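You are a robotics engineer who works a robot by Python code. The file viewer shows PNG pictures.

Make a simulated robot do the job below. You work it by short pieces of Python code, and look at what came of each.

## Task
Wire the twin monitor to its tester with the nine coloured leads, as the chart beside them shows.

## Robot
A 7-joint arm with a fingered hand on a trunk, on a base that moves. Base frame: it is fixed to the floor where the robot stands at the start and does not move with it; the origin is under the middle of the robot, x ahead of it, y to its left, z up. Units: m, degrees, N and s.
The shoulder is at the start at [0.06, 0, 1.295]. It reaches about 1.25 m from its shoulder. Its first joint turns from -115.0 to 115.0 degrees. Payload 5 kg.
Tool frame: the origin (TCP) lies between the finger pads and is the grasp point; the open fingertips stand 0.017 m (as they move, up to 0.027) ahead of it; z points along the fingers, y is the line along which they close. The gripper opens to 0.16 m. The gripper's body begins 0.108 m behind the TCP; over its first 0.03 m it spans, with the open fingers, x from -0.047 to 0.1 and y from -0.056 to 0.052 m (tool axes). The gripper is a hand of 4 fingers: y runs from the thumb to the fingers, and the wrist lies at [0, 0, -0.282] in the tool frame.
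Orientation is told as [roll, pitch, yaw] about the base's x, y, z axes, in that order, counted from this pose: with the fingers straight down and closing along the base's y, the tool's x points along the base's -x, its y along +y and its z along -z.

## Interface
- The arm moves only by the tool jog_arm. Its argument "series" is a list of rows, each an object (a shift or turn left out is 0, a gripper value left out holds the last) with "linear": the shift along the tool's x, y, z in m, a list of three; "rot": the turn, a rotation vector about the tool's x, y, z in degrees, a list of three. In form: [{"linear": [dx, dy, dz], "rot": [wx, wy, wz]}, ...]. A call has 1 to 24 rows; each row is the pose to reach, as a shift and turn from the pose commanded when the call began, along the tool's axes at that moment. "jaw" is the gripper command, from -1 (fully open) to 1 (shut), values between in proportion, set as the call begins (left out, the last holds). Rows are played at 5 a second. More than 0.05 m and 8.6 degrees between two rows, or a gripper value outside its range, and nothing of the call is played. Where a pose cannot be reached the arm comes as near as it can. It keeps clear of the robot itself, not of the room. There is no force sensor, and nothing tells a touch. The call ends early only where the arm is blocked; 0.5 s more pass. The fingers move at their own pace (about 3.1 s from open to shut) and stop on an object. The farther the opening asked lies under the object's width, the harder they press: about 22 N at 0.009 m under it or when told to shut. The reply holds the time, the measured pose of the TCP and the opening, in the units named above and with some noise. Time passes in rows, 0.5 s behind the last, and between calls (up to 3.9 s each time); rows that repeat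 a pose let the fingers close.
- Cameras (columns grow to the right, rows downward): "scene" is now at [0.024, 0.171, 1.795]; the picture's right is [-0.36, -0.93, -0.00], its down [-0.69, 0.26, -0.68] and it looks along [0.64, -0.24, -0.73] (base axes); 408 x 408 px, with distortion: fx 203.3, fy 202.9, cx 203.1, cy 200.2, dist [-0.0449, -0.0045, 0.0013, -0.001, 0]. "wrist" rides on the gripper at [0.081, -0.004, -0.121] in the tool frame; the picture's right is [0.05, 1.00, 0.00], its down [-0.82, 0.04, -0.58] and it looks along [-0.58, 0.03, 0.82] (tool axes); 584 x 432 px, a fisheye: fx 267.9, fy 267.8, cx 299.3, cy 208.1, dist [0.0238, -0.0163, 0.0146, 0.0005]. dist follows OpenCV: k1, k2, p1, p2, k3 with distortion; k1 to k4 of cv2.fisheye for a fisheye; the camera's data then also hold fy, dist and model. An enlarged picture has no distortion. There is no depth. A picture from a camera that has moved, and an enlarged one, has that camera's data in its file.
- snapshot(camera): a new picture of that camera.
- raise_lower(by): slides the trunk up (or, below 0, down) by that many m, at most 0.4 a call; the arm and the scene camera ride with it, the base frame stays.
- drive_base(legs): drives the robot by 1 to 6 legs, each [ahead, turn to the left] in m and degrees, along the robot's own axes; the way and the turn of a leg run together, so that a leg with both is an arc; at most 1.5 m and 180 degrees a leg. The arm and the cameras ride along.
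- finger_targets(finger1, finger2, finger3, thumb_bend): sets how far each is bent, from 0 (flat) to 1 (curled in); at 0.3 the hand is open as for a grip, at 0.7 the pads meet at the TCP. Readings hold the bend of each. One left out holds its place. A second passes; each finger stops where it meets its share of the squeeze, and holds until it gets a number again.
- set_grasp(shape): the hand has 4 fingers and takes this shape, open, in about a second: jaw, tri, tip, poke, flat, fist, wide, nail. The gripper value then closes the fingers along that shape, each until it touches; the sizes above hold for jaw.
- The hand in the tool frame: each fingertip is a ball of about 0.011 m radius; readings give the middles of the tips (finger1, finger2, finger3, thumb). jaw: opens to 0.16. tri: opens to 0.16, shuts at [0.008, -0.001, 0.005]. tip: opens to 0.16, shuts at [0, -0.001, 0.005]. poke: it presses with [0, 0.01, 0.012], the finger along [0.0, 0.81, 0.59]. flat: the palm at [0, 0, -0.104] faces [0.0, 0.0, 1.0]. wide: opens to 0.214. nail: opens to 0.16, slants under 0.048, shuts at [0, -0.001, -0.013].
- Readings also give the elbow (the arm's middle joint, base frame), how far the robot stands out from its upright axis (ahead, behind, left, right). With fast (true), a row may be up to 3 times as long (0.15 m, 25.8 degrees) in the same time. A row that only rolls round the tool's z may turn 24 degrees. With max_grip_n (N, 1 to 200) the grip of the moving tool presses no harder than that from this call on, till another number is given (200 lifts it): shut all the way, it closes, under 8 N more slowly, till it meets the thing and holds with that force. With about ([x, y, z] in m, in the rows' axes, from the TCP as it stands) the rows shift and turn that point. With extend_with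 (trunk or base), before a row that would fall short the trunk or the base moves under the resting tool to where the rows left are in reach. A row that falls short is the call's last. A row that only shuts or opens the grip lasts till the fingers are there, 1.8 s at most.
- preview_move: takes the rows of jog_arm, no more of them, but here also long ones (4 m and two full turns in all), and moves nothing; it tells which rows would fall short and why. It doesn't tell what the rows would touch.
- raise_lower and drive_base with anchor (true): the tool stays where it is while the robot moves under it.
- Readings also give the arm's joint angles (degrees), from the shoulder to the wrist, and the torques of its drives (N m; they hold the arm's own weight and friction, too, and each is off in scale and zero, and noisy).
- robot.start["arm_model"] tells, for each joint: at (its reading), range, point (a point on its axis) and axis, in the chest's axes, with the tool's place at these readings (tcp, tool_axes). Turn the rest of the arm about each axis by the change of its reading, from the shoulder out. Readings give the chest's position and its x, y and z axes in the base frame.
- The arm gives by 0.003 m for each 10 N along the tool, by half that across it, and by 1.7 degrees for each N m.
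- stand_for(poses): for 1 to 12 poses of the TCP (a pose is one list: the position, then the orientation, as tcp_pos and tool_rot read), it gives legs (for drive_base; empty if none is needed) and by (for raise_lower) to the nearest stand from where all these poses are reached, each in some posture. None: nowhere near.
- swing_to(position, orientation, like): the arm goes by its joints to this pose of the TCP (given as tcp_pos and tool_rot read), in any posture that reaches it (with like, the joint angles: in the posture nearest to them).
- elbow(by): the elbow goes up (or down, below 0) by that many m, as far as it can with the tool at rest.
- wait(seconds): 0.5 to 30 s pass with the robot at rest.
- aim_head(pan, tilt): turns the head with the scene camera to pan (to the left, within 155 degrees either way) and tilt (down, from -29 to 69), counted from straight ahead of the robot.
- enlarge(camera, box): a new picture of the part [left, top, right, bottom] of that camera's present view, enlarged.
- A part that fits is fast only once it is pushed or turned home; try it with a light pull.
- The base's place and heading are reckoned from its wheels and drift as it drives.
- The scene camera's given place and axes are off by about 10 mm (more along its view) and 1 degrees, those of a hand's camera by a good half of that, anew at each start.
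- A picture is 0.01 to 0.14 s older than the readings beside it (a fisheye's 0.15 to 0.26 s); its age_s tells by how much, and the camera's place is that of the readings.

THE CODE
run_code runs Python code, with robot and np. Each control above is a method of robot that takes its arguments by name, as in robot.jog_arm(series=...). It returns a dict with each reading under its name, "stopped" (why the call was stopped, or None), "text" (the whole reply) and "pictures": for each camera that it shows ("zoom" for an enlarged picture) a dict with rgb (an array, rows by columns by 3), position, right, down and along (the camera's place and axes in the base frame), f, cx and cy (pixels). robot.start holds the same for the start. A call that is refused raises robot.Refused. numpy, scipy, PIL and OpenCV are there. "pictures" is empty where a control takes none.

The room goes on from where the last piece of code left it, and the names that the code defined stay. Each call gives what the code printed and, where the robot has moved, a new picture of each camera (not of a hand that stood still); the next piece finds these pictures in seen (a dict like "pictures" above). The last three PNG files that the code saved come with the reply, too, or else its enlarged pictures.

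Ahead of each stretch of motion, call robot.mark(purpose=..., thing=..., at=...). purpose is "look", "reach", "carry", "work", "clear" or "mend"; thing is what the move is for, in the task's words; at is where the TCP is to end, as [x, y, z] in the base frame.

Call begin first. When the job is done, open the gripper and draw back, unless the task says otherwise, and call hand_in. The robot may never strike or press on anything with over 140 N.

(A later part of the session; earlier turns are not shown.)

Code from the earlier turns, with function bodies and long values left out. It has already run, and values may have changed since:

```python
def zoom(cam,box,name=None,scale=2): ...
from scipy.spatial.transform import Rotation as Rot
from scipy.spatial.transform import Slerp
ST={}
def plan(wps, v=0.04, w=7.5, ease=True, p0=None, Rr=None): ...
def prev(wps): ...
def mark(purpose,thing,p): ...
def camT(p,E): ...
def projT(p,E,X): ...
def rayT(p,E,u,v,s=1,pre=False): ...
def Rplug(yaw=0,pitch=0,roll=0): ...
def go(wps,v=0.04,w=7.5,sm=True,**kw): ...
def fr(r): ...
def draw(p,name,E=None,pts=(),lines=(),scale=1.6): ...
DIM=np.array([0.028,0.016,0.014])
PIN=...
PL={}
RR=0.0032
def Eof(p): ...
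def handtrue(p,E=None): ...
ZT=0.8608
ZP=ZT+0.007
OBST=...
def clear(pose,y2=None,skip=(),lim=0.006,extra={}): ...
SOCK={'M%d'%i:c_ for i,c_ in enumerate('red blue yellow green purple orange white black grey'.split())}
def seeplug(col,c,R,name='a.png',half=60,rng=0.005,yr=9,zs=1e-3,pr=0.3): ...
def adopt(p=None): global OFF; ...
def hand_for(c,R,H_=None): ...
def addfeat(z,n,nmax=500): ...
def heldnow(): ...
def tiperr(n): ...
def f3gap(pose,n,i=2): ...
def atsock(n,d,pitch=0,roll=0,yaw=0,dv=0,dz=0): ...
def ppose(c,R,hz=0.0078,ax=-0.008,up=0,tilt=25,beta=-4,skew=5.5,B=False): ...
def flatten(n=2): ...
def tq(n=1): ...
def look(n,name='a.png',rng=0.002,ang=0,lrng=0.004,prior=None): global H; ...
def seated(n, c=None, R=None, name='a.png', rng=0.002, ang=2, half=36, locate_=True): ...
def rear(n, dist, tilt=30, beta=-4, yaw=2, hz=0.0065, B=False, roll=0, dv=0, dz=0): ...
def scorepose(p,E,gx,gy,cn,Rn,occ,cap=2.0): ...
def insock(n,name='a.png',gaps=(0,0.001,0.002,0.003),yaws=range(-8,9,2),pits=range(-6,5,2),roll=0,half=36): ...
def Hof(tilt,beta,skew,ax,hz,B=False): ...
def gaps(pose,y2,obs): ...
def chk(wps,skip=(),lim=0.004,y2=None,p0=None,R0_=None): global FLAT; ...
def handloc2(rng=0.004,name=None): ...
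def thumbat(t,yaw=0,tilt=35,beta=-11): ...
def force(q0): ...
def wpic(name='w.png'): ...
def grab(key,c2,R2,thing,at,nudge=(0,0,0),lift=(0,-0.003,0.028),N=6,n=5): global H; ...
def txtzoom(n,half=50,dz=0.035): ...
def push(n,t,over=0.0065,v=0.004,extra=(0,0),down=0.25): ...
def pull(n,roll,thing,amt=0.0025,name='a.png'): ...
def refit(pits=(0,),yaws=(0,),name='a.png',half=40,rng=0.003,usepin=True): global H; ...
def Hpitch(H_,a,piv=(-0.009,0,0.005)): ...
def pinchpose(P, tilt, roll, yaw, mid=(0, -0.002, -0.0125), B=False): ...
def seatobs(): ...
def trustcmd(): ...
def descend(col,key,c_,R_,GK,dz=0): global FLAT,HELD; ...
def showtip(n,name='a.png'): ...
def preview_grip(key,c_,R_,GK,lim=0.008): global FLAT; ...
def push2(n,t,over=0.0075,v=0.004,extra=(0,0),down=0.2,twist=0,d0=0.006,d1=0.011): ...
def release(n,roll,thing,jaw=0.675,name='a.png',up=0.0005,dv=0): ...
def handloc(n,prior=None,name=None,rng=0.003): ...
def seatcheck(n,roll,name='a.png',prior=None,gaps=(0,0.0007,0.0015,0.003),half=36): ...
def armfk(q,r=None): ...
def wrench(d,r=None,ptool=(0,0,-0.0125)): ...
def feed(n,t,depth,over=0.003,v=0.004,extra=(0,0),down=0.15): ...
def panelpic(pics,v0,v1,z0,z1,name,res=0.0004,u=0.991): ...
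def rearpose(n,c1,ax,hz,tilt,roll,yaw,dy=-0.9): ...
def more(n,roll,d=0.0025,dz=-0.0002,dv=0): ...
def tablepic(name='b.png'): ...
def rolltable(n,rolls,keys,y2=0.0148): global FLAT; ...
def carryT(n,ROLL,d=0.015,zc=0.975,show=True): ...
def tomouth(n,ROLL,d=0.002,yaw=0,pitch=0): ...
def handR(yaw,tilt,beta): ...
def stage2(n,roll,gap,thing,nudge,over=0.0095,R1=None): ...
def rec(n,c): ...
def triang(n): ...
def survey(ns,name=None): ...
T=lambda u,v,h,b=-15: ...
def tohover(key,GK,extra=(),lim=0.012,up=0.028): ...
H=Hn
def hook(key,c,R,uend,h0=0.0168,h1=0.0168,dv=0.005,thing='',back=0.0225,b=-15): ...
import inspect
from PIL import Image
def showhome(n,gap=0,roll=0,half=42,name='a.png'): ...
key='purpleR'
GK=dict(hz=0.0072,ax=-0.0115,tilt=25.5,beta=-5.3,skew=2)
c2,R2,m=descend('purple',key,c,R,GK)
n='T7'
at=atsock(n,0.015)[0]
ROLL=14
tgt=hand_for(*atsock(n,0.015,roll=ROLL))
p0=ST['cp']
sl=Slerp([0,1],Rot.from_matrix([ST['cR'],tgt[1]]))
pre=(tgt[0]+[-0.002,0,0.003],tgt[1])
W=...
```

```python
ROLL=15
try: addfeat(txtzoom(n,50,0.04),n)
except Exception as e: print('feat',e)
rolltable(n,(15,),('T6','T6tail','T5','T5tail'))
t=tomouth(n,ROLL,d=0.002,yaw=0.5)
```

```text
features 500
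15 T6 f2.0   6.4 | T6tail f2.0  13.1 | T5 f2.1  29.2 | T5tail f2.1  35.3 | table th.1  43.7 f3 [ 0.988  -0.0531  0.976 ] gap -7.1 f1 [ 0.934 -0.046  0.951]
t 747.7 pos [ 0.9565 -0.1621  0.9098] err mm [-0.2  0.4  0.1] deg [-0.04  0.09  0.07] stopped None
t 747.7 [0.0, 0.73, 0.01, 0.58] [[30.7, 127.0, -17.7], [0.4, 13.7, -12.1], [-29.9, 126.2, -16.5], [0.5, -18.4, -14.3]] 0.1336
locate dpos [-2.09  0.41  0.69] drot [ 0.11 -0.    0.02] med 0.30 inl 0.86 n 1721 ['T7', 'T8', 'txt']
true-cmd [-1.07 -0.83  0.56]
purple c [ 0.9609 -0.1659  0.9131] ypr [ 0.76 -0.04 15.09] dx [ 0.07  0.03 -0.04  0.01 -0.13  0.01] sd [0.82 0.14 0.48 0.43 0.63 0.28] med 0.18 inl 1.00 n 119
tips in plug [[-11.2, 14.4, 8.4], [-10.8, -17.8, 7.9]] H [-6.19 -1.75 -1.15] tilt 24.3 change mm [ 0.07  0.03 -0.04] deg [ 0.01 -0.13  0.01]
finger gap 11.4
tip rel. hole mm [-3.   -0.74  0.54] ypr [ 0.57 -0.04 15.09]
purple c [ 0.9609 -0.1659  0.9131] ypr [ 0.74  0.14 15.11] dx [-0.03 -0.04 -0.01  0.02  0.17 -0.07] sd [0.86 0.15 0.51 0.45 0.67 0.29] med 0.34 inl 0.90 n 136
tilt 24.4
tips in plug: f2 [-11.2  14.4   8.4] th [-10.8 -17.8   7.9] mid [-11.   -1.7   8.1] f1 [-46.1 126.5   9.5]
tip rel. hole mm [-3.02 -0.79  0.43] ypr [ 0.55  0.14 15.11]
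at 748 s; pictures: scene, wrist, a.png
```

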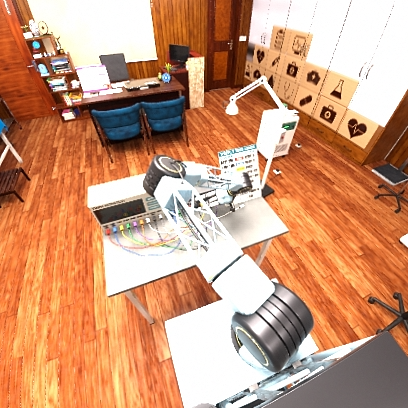

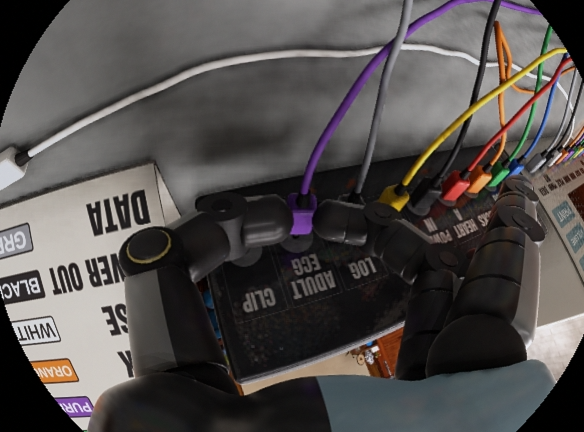

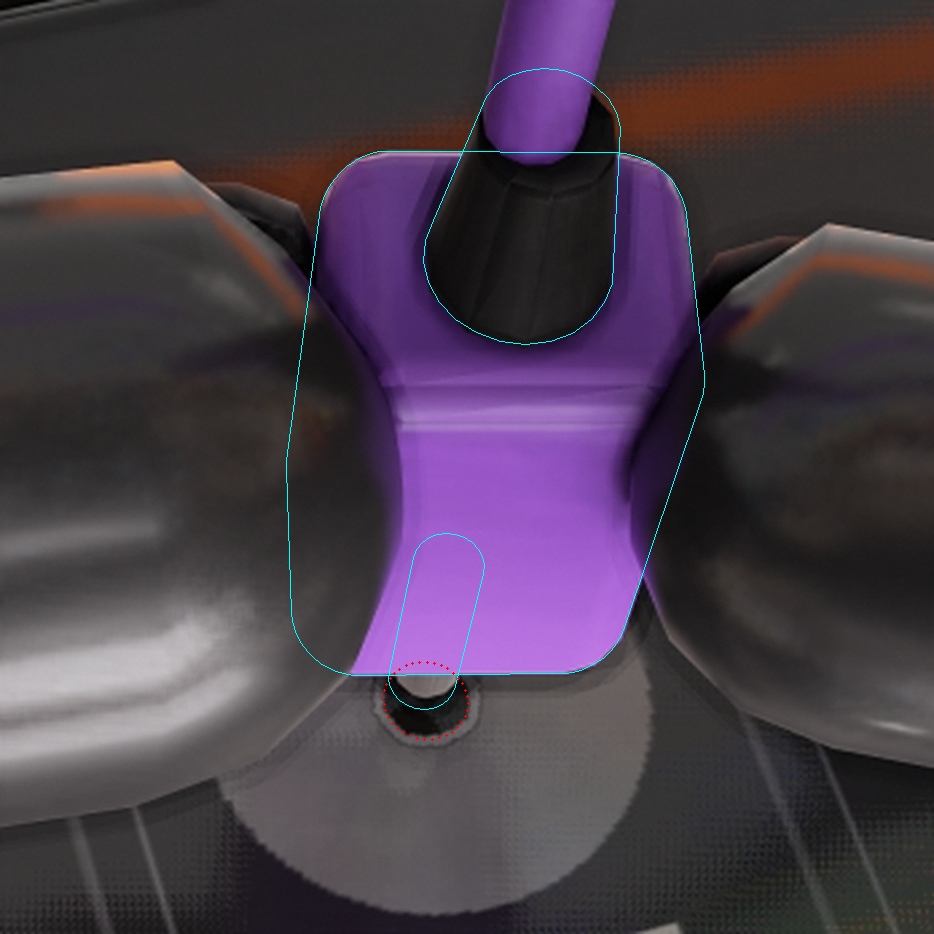

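```python
mark('work','purple lead, into the tester ADULT ECG socket',ST['cp']+[0.017,0.0008,-0.0004])
push2(n,t,over=0.0065,twist=2.4,down=0.1); fr(ST['r']); wrench(tq()-ST['q0'])
c1,R1=seatcheck(n,ROLL,prior=ST['h0'],gaps=(0,0.0007,0.0015,0.003,0.005))
print(f3gap(handtrue(ST['pic']),n))
```

```text
t 750.0 pos [ 0.9741 -0.1634  0.9085] err mm [-6.  -1.9  0.2] deg [ 0.23 -0.15  0.13] stopped None
dtorque [ -3.48  -7.53   0.01 -10.92   4.36   0.35   0.13] F ~ 16.5 / -1.3 N
t 750.0 [0.0, 0.73, 0.0, 0.58] [[30.7, 127.0, -17.7], [0.4, 13.7, -12.1], [-29.9, 126.2, -16.5], [0.2, -18.5, -14.8]] 0.1334
F by hand (u,v,z) [21.9  0.4 -1.8] resid [ 0.83 -0.5   0.81 -0.41 -0.69 -0.18  0.13]
locate dpos [-1.64  1.63  0.45] drot [-0.03 -0.01  0.02] med 0.34 inl 0.84 n 1487 ['T7', 'T8', 'txt']
true-cmd [-6.4  -2.17  0.25]
hand vs prior [ 1.18 -1.32 -1.26]
purple c [ 0.9779 -0.1657  0.9122] ypr [ 2.29 -1.39 16.05] dx [-0.01 -0.08  0.12  1.04 -1.58 -0.49] sd [0.64 0.17 0.19 0.43 0.52 0.28] med 0.20 inl 0.98 n 125
T7 front face gap -0.00 lat -0.37 -0.07 ypr [ 2.1 -1.4 16.1]
tips in plug: f2 [-10.2  13.9   7.8] th [ -9.3 -18.4   8.3] mid [-9.7 -2.2  8. ] f1 [-46.3 125.7   7.9]
-1.0
at 750 s; pictures: scene, wrist, a.png
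```

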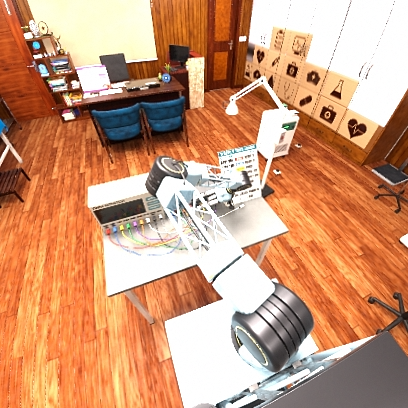

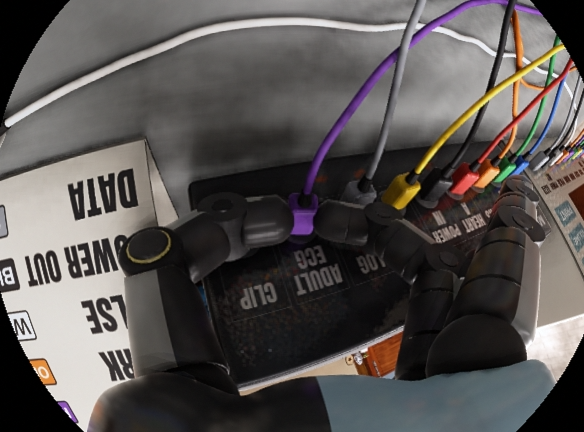

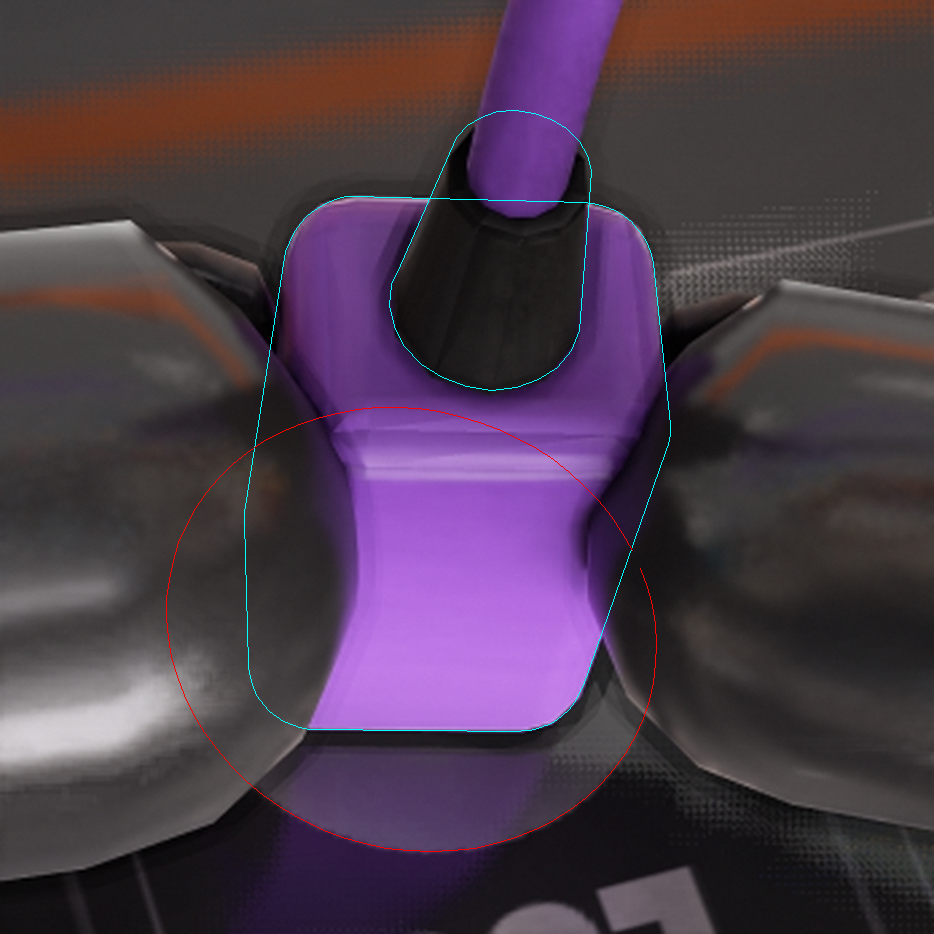

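```python
c1,R1=pull(n,16,'purple lead at the tester ADULT ECG socket',amt=0.0042); wrench(tq()-ST['q0'])
```

```text
t 751.1 pos [ 0.9715 -0.1619  0.91  ] err mm [2.  0.6 1.5] deg [ 0.18 -0.15  0.02] stopped None
dtorque [-1.16  2.76  1.92  1.25 -1.75 -0.27  0.03] F ~ -1.9 / 1.0 N
locate dpos [-0.49  0.37 -0.97] drot [ 0.01 -0.02  0.05] med 0.33 inl 0.83 n 1397 ['T7', 'T8', 'txt']
true-cmd [ 2.71 -0.75  0.24]
hand vs prior [-1.49  0.34  0.11]
purple c [ 0.9777 -0.1654  0.9118] ypr [ 1.41 -2.58 15.82] dx [ 0.48 -0.07  0.14 -0.2  -1.73 -0.32] sd [0.64 0.16 0.19 0.49 0.56 0.25] med 0.20 inl 1.00 n 117
T7 front face gap 0.21 lat -0.25 -0.20 ypr [ 1.2 -2.6 15.8]
tips in plug: f2 [-11.4  14.    8.6] th [ -9.2 -17.5   8.6] mid [-10.3  -1.8   8.6] f1 [-48.3 125.4  10.1]
F by hand (u,v,z) [-3.3  2.2 -2.6] resid [-0.24  0.16 -0.38 -0.28 -0.63  0.1   0.03]
at 751 s; pictures: scene, wrist, a.png
```

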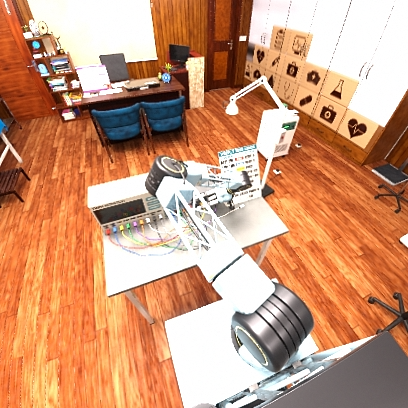

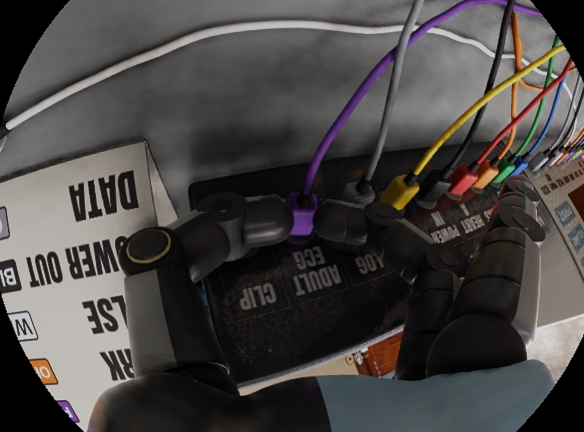

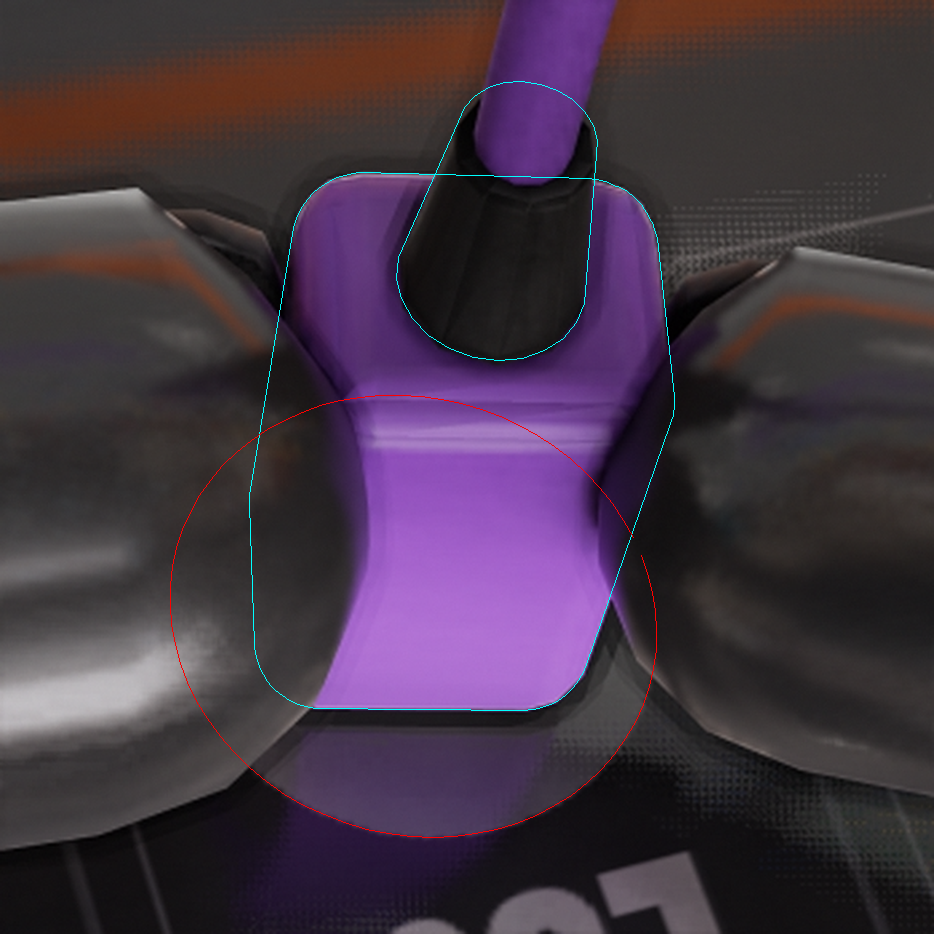

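```python
c1,R1=release(n,16,'purple lead',jaw=0.77,up=0.0012,dv=-0.0005); rec(n,c1)
key='whiteR'; c,R=PL[key]; print(c,Rot.from_matrix(R).as_euler('ZYX',degrees=True))
FLAT=True
for b in (-15,-8,0):
    for back in (0.0225,):
        hk0=T(c[0]+back,c[1]+0.004,0.0168,b); print(b,back,hk0[0],clear(hk0,0.0205,lim=0.025,extra=seatobs()))
FLAT=None
Hs=H; 
FLAT=True; so=seatobs(); o2={k:so[k] for k in ('T7','T7tail','T6','T6tail')}; o2.update({k:OBST[k] for k in ('chart','tester')})
for roll in (6,9,12,15,18):
    c_,R_=atsock('T8',-0.009,roll=roll); hp=hand_for(c_,R_); print(roll,gaps(hp,0.0148,o2))
FLAT=None
print(OBST['chart'])
```

```text
t 752.2 pos [ 0.9722 -0.1639  0.9102] err mm [ 1.  -0.9  0.5] deg [0.19 0.01 0.18] stopped None
t 752.2 [0.0, 0.71, 0.0, 0.55] [[29.7, 126.1, -15.7], [0.2, 19.8, -12.3], [-30.0, 128.7, -17.9], [0.2, -23.1, -14.9]] 0.0175
locate dpos [-1.91  1.73 -0.27] drot [ 0.05 -0.04  0.04] med 0.36 inl 0.83 n 1679 ['T7', 'T8', 'txt']
true-cmd [ 0.38 -0.88 -0.01]
hand vs prior [-0.7  -0.63  0.96]
purple c [ 0.9778 -0.1652  0.9117] ypr [ 1.33 -2.65 15.76] dx [-0.14  0.08  0.12 -0.23 -0.59  0.32] sd [0.31 0.07 0.1  0.36 0.33 0.16] med 0.41 inl 0.84 n 291
T7 front face gap 0.14 lat -0.10 -0.19 ypr [ 1.1 -2.7 15.8]
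tips in plug: f2 [-12.4  19.5  10.6] th [-10.6 -23.4   9.9] mid [-11.5  -1.9  10.3] f1 [-47.6 124.1  10.2]
[ 0.9125 -0.336   0.8678] [-85.   0.   0.]
-15 0.0225 [ 0.9382 -0.3033  0.8716] ['table-th.0 5.2', 'chart-th.0 8.8', 'whiteR-th.0 1.2', 'T7-f3.0 18.0', 'T7tail-f3.0 13.2', 'whiteRpin-th.1 7.3', 'whiteRrel-th.0 11.5']
-8 0.0225 [ 0.9398 -0.3043  0.8686] ['table-th.0 4.9', 'chart-th.0 8.5', 'whiteR-th.0 1.5', 'T7-f3.0 6.2', 'T7tail-f3.0 3.7', 'whiteRpin-th.1 7.9', 'whiteRrel-th.0 11.5']
0 0.0225 [ 0.9416 -0.306   0.8652] ['table-f1.0 -8.1', 'tester-f3.0 20.1', 'chart-f2.0 7.3', 'whiteR-th.0 1.9', 'T7-f3.0 5.5', 'T7tail-f3.0 10.1', 'whiteRpin-th.1 8.9', 'whiteRrel-th.0 11.4']
6 T7 f2.0   2.4 | T7tail f2.0   7.6 | T6 f2.1  23.7 | T6tail f2.1  29.9 | chart th.1   4.7 | tester f3.0  -6.9
9 T7 f2.0   3.7 | T7tail f2.0   9.2 | T6 f2.1  25.9 | T6tail f2.1  32.1 | chart th.1   3.6 | tester f3.0  -6.9
12 T7 f2.0   4.9 | T7tail f2.0  10.6 | T6 f2.1  28.1 | T6tail f2.1  34.3 | chart th.1   2.5 | tester f3.0  -6.9
15 T7 f2.0   6.2 | T7tail f2.0  12.1 | T6 f2.1  30.4 | T6tail f2.1  36.6 | chart th.1   1.4 | tester f3.0  -6.9
18 T7 f2.0   7.4 | T7tail f2.0  13.5 | T6 f2.1  32.6 | T6tail f2.1  38.9 | chart th.1   0.3 | tester f3.0  -6.9
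(array([ 1.0511, -0.375 ,  1.0007]), array([[ 0.8704,  0.    ,  0.4924],
       [ 0.    ,  1.    ,  0.    ],
       [-0.4924,  0.    ,  0.8704]]), [0.02, 0.131, 0.172], 0)
at 752 s; pictures: scene, wrist, a.png
```

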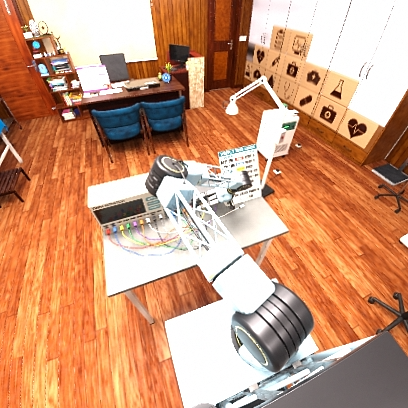

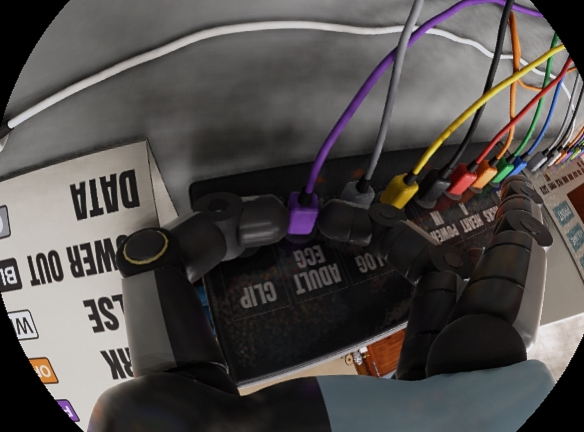

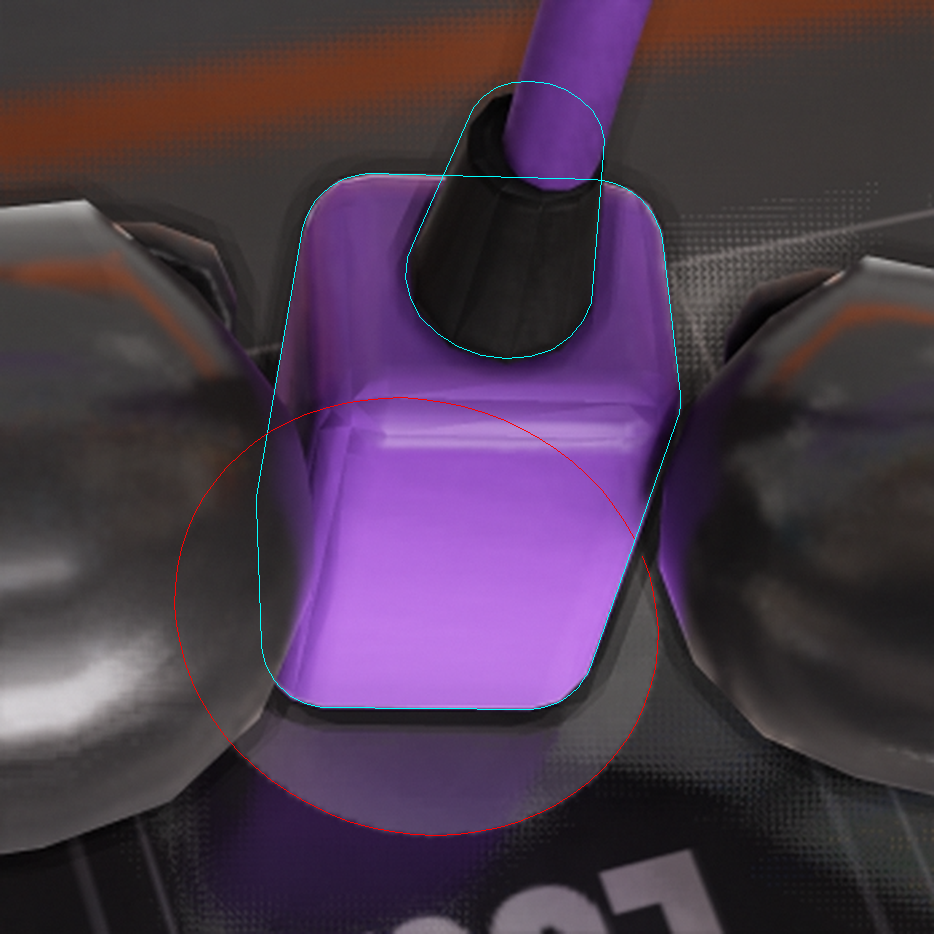

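```python
z=zoom('wrist',[100,120,250,270]); E=Eof(z); ZC1=z
cc_,Rc_,hh,_=OBST['chart']
edge=np.array([cc_+Rc_@np.array([-hh[0],hh[1],s_]) for s_ in np.linspace(-hh[2],0,12)])
bot=np.array([cc_+Rc_@np.array([-hh[0],hh[1]-s_,-hh[2]]) for s_ in np.linspace(0,0.1,12)])
print(edge[0],edge[-1])
draw(z,'a.png',E=E,lines=[(edge,'red'),(bot,'red')]); print(z['rgb'].shape)
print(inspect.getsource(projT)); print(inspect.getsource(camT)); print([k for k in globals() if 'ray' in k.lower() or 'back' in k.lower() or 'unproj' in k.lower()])
```

```text
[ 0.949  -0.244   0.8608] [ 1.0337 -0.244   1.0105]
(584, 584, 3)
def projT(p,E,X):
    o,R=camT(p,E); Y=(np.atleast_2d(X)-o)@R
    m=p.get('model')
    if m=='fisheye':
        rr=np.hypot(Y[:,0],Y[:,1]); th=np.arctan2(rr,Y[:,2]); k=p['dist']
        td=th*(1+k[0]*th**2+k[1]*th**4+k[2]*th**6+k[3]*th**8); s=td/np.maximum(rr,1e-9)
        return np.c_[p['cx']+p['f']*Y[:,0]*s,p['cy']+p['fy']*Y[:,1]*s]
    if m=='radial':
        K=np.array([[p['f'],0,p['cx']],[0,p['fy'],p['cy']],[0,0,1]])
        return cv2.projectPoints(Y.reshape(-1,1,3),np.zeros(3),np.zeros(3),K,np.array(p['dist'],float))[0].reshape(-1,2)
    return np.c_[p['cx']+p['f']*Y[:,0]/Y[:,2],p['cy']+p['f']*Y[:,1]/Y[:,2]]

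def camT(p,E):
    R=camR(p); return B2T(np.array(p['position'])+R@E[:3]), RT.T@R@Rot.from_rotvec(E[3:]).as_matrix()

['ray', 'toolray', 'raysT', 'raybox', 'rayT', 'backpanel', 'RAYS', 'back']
at 752 s; pictures: a.png
```

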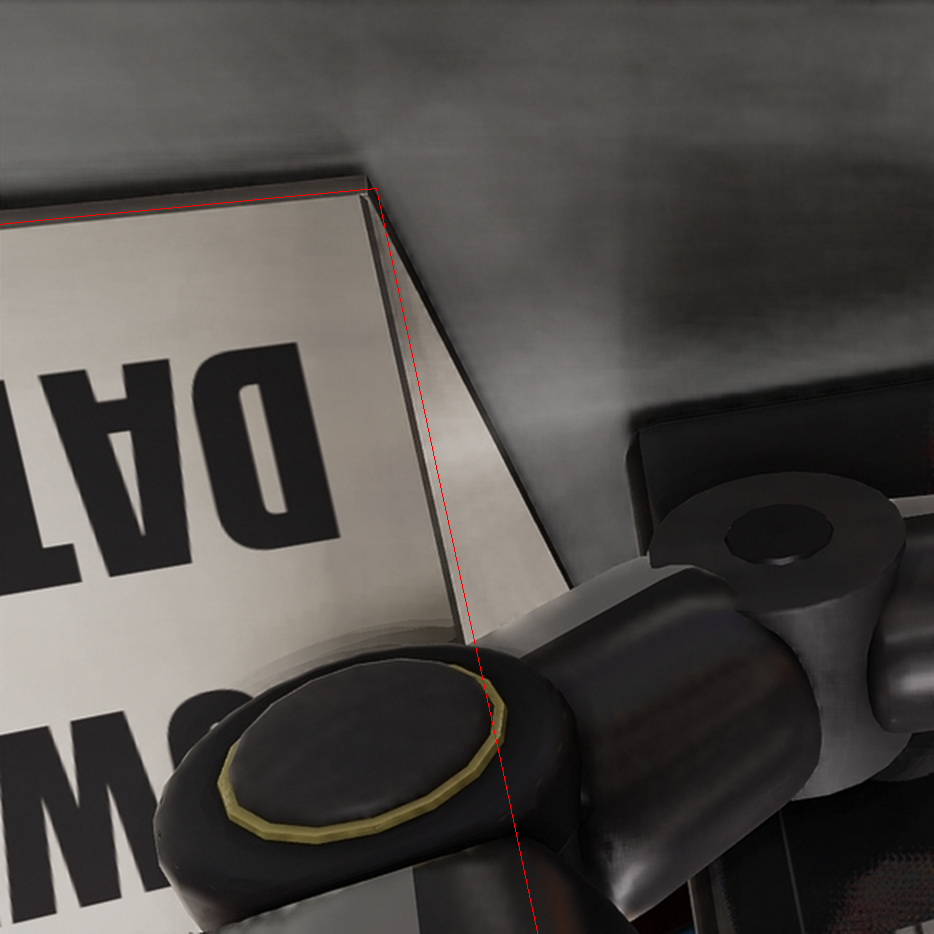

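```python
CH0=OBST['chart']; OBST['chart']=(CH0[0]-CH0[1][:,0]*0.0036,)+tuple(CH0[1:])
CHOBS=[(ZC1,Eof(ZC1).copy(),{'corner':(359,196),'Dbl':(297,343),'Dtl':(339,537)})]
adopt(); p0=ST['cp'].copy(); R_=ST['cR'].copy()
mark('clear','purple lead',p0+[-0.008,-0.005,0.021])
W=[(p0+[-0.002,-0.002,0.008],R_),(p0+[-0.008,-0.005,0.021],R_),(p0+[-0.008,-0.005,0.021],R_)]
chk(W,y2=0.0205,lim=0.008)
go(W,v=0.02,sm=False,jaw=0.72); fr(ST['r'])
handloc('T7',rng=0.004)
survey(['T7','T6','T5'],name='a.png')
for k in ('T7','T6','T5'): triang(k)
```

```text
near: {'tester-f3.0': (1.8, 0), 'T7-th.0': (4.4, 0)} of 6
t 753.0 pos [ 0.9631 -0.1675  0.9295] err mm [-0.4  1.4 -1.1] deg [-0.12 -0.07 -0.01] stopped None
t 753.0 [0.01, 0.7, 0.01, 0.55] [[29.9, 124.3, -15.2], [0.3, 21.4, -12.4], [-30.3, 124.8, -15.2], [-0.6, -23.7, -13.3]] 0.0216
locate dpos [-0.03  1.48 -1.91] drot [ 0.1   0.02 -0.07] med 0.34 inl 0.85 n 1517 ['T4', 'T5', 'T6', 'T7', 'txt']
true-cmd [ 1.48  0.93 -2.87]
purple c [ 0.9774 -0.1651  0.9122] ypr [ 0.7  -1.64 15.78] dx [ 0.13 -0.07  0.24  0.01 -0.75 -0.3 ] sd [0.3  0.04 0.12 0.35 0.34 0.14] med 0.23 inl 1.00 n 284
T7 front face gap 0.57 lat -0.19 0.01 ypr [ 0.5 -1.6 15.8]
grey c [ 0.9766 -0.1293  0.9119] ypr [ 0.58 -3.27 -0.28] dx [ 0.25 -0.31  0.36 -0.32 -2.27 -1.61] sd [0.22 0.1  0.11 0.56 0.28 0.26] med 0.15 inl 1.00 n 221
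T6 front face gap 1.23 lat -0.33 0.12 ypr [ 0.4 -3.3 -0.3]
yellow c [ 0.9765 -0.0935  0.9129] ypr [ 0.41 -0.24 -2.66] dx [-1.19 -0.6   0.38  0.64 -0.25  0.21] sd [0.27 0.14 0.1  0.41 0.22 0.36] med 0.24 inl 0.98 n 282
T5 front face gap 1.19 lat -0.64 0.35 ypr [ 0.2 -0.2 -2.7]
T7 views 2 gap -1.70 (sd 1.78) centre lat 0.38 -1.75
T6 views 4 gap 0.31 (sd 0.23) centre lat 0.25 -1.11
T5 views 2 gap 0.15 (sd 0.27) centre lat 0.22 -0.34
at 753 s; pictures: scene, wrist, a.png
```

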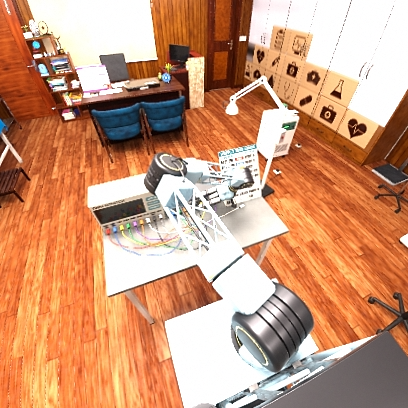

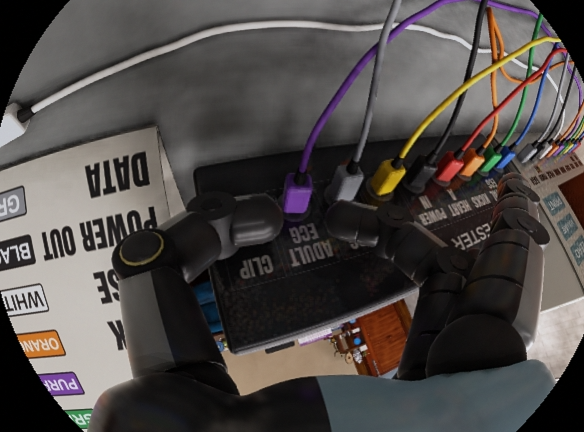

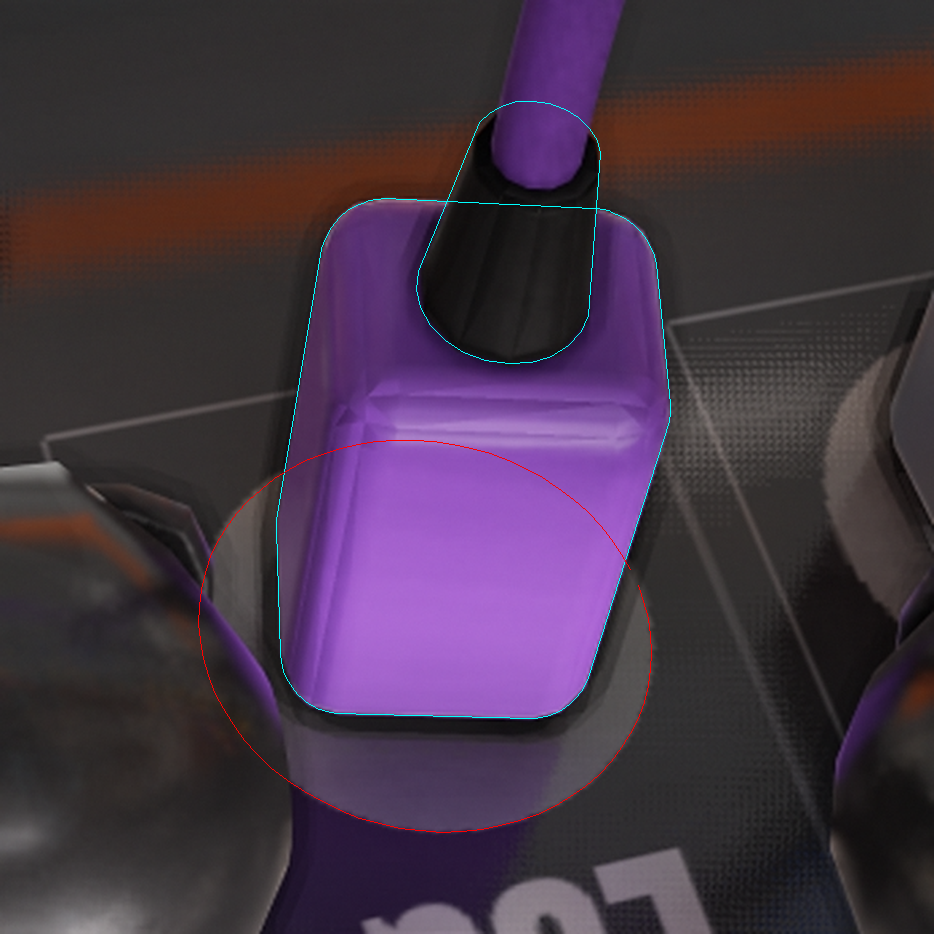

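```python
adopt(); p0=ST['cp'].copy(); R_=ST['cR'].copy(); c,R=PL[key]
hk0=T(c[0]+0.0215,c[1]+0.004,0.0168); hv=(hk0[0]+[0,0,0.023],hk0[1]); sl=Slerp([0,1],Rot.from_matrix([R_,hv[1]]))
W=[(p0+[-0.014,-0.012,0.006],sl(0.1).as_matrix()),(np.array([0.932,-0.23,0.93]),sl(0.5).as_matrix()),(hv[0]+[-0.003,0.012,0.016],sl(0.95).as_matrix()),hv,hv,hv]
print(prev(W)[:22]); chk(W,y2=0.0205,lim=0.02)
g=ppose(np.array([0.795,-0.322,ZP]),Rplug(-114,0,0),**GK); print(prev([(np.array([0.82,-0.3,0.92]),R_),g])[:200]); preview_grip(key,np.array([0.795,-0.322,ZP]),Rplug(-114,0,0),GK,lim=0.025)
```

```text
every row is in reach

near: {'tester-f3.0': (10.9, 0), 'T7-f2.0': (18.3, 0), 'chart-th.0': (17.4, 27), 'whiteR-th.0': (18.4, 27)} of 30
every row is in reach
fingertips at the last pose, as now bent (base frame): [[0.864, -0.473, 0.878], [0.759, -0.447, 0.879], [0.836, -0.519, 0.904], [0.72, -0.425, 0.877]]
{'hz': 0.0072, 'ax': -0.0115, 'tilt': 25.5, 'beta': -5.3, 'skew': 2} ['table-th.0 0.6', 'chart-f1.0 9.9']
    table {'th': 0.6, 'f1': 2.3, 'f2': 3.7, 'f3': 29.1, 'cam': 57.4}
at 753 s; pictures: scene, wrist
```

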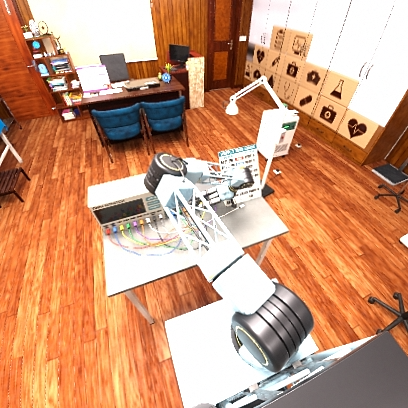

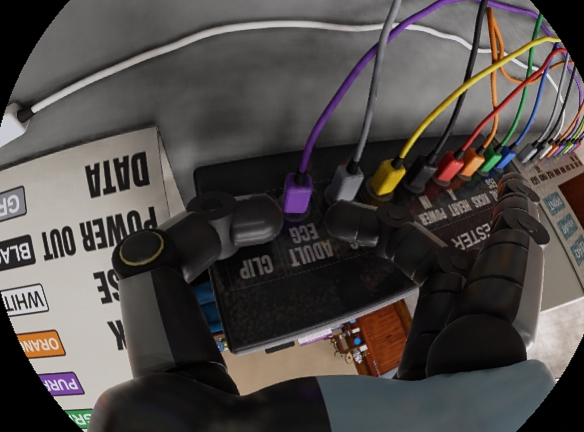

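```python
mark('reach','white lead, to slide it clear of the chart',hk0[0])
go(W,v=0.025,w=6); fr(ST['r']); trustcmd()
c,R=seeplug('white',*PL[key],zs=3e-3,half=60,rng=0.006)
Image.fromarray(ST['pic']['rgb']).resize((1168,864)).save('b.png')
```

```text
t 755.5 pos [ 0.9362 -0.3024  0.8947] err mm [-1.   0.9  0.1] deg [0.1  0.05 0.05] stopped None
t 755.5 [0.01, 0.7, 0.01, 0.55] [[29.9, 124.3, -15.2], [0.3, 21.4, -12.4], [-30.3, 124.8, -15.2], [-0.6, -23.7, -13.3]] 0.0219
white c [ 0.915  -0.3355  0.8659] ypr [-81.34  -0.09   0.05] dx [-0.22  2.18 -1.89  0.05 -0.09  0.66] sd [0.04 0.17 0.15 0.29 0.26 0.35] med 0.19 inl 0.95 n 282
at 756 s; pictures: scene, wrist, a.png, b.png
```

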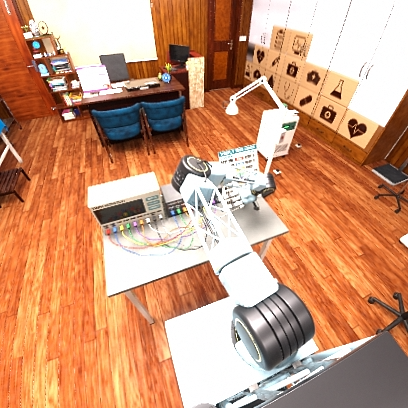

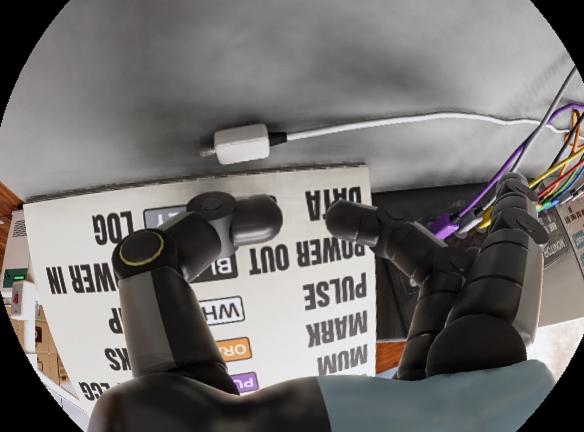

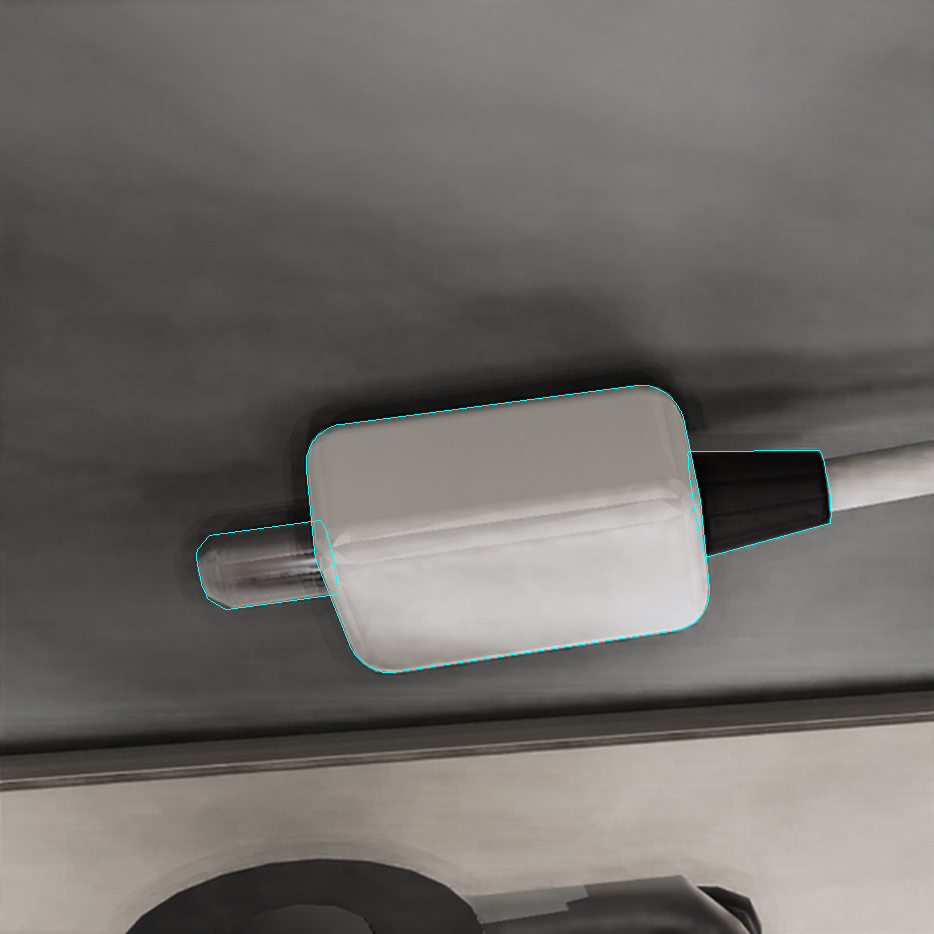

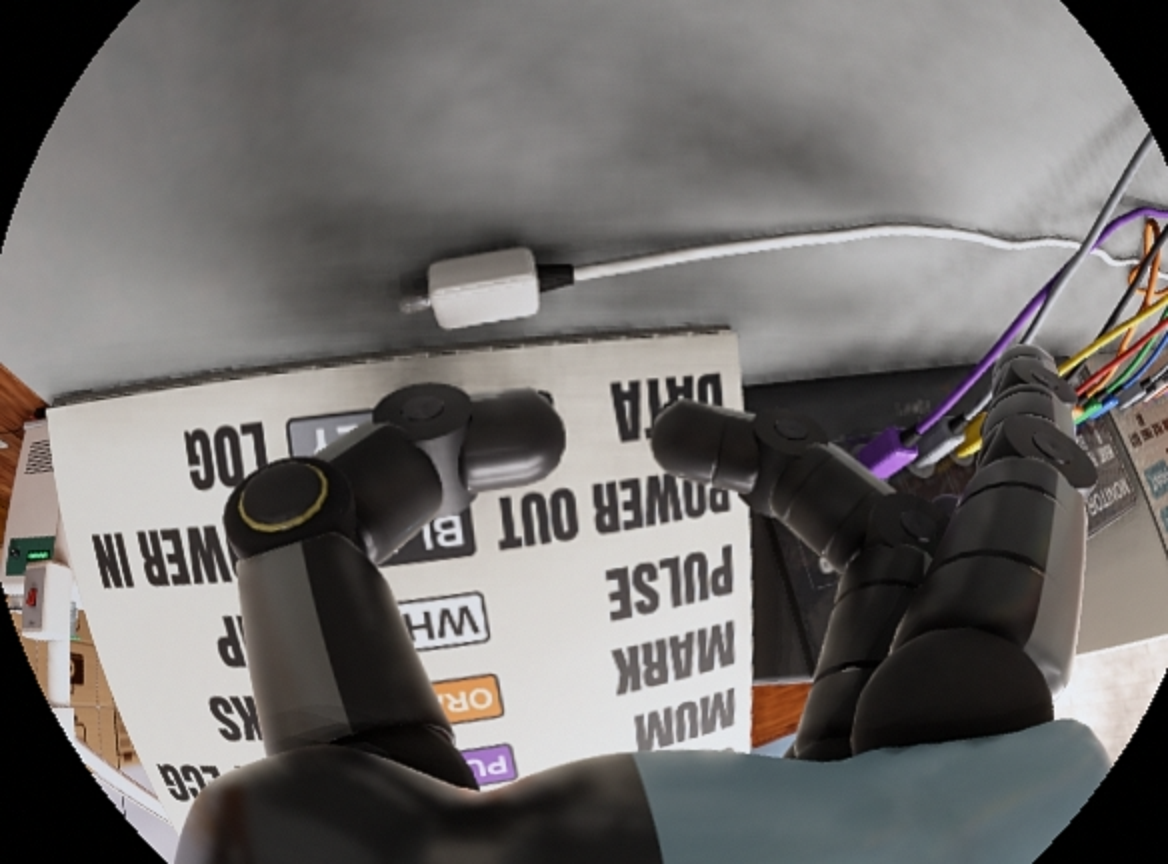

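```python
zt=c[2]-0.007; z1=ST['z']; E=Eof(z1)
for (u_,v_) in ((100,749),(500,719),(900,688)):
    o,d=rayT(z1,E,u_,v_,1.6); X=o+d*(zt-o[2])/d[2]; print('foot',X)
z=zoom('wrist',[290,140,430,280]); E=Eof(z); ZC2=z
cc_,Rc_,hh,_=OBST['chart']; off=np.array([0,0,zt-ZT])
edge=np.array([cc_+off+Rc_@np.array([-hh[0],hh[1],s_]) for s_ in np.linspace(-hh[2],0,12)])
bot=np.array([cc_+off+Rc_@np.array([-hh[0],hh[1]-s_,-hh[2]]) for s_ in np.linspace(0,0.1,12)])
draw(z,'a.png',E=E,lines=[(edge,'red'),(bot,'red')])
z2=zoom('wrist',[290,250,430,390]); ZC3=z2; draw(z2,'b.png',E=Eof(z2),lines=[(edge,'red')])
```

```text
foot [ 0.9497 -0.3713  0.8589]
foot [ 0.9492 -0.3362  0.8589]
foot [ 0.9484 -0.2971  0.8589]
at 756 s; pictures: a.png, b.png
```

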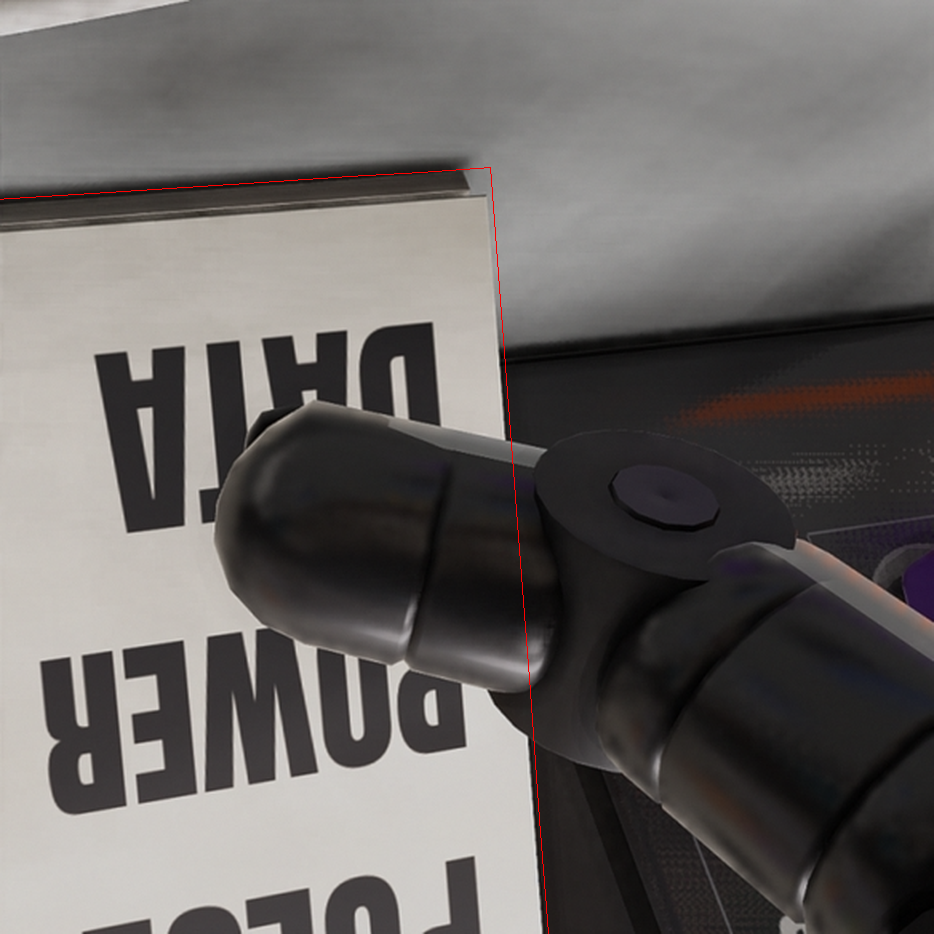

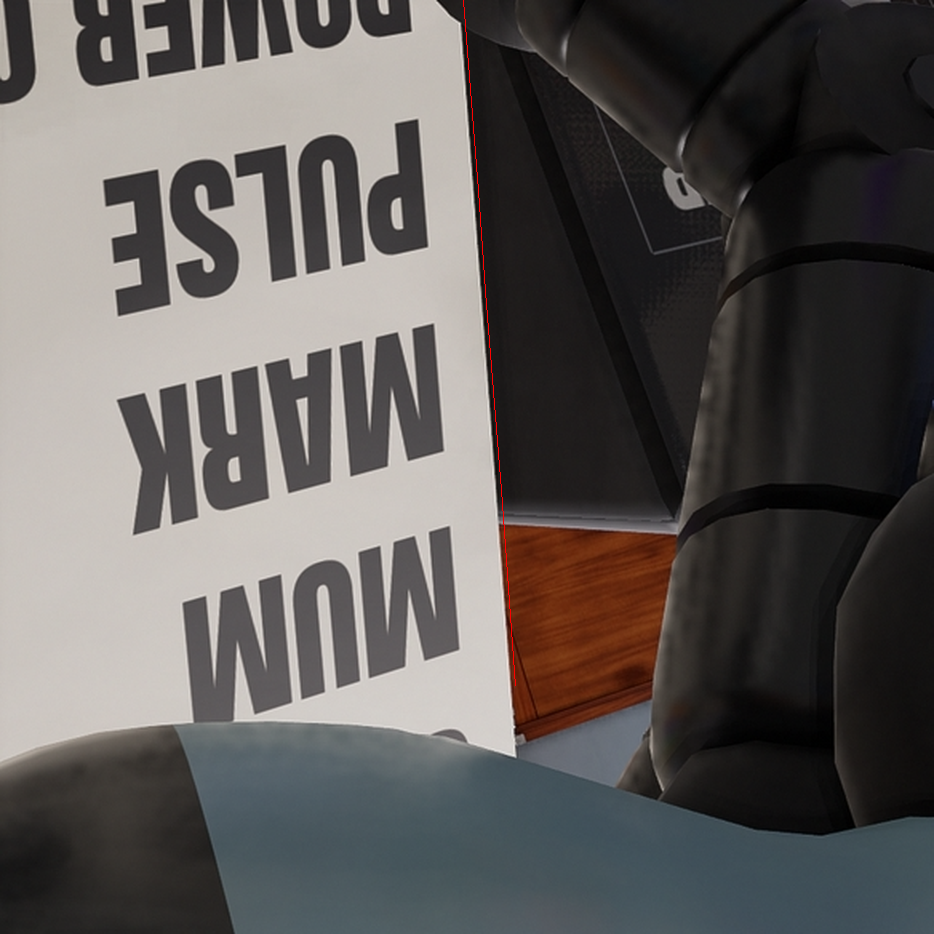

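```python
obs2={'corner':(486,195),'Dbl':(433,322)}
for k in obs2:
    o1,d1=rayT(CHOBS[0][0],CHOBS[0][1],*CHOBS[0][2][k],1.6); o2,d2=rayT(ZC2,Eof(ZC2),*obs2[k],1.6); o2=o2-off
    d1=d1/np.linalg.norm(d1); d2=d2/np.linalg.norm(d2)
    s_=np.linalg.lstsq(np.c_[d1,-d2],o2-o1,rcond=None)[0]; X1=o1+d1*s_[0]; X2=o2+d2*s_[1]; X=(X1+X2)/2
    print(k,X.round(4),'miss %.1f'%(np.linalg.norm(X1-X2)*1000),'in chart frame (0=face)',(((X-cc_)@Rc_+[hh[0],-hh[1],hh[2]])*1000).round(1))
FLAT=True
for back in (0.0205,0.0215,0.0225):
    hp=T(c[0]+back,c[1]+0.004,0.0168+c[2]-ZP)
    print(back,gaps(hp,0.0214,{'chart':(cc_+off+[0.001,0,0],Rc_,hh,0),'plug':(c,R,DIM/2,RR)}))
FLAT=None
```

```text
corner [ 0.9466 -0.245   0.8652] miss 1.2 in chart frame (0=face) [-0.7 -1.   2.7]
Dbl [ 0.9535 -0.2532  0.8776] miss 1.2 in chart frame (0=face) [-0.7 -9.2 16.9]
0.0205 chart th.0   5.3 | plug th.0  -1.0
0.0215 chart th.0   4.5 | plug th.0  -0.2
0.0225 chart th.0   3.6 | plug th.0   0.6
at 756 s; pictures: none, as the robot has not moved
```

```python
OBST['chart']=(CH0[0]-CH0[1][:,0]*0.0043+[0,-0.0007,0],)+tuple(CH0[1:])
PL[key]=(c,R)
hook(key,c,R,0.795,h0=0.0172,h1=0.0172,dv=0.008,back=0.022,thing='white lead, slid clear of the chart')
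c,R=seeplug('white',np.array([0.793,-0.322,ZP]),Rplug(-110,0,0),zs=3e-3,half=70,rng=0.008,yr=21)
tablepic('b.png')
```

```text
near: {'chart-th.0': (2.1, 3), 'table-th.0': (3.8, 3)} of 25
t 760.2 pos [ 0.8266 -0.2963  0.8944] err mm [ 1.2 -1.5 -0.5] deg [-0.35  0.28 -0.02] stopped None
white c [ 0.7944 -0.3186  0.8669] ypr [-115.51    0.     -0.01] dx [-0.24  0.71 -0.86 -0.01  0.    0.49] sd [0.12 0.17 0.2  0.29 0.28 0.34] med 0.15 inl 0.92 n 239
at 760 s; pictures: scene, wrist, a.png, b.png
```

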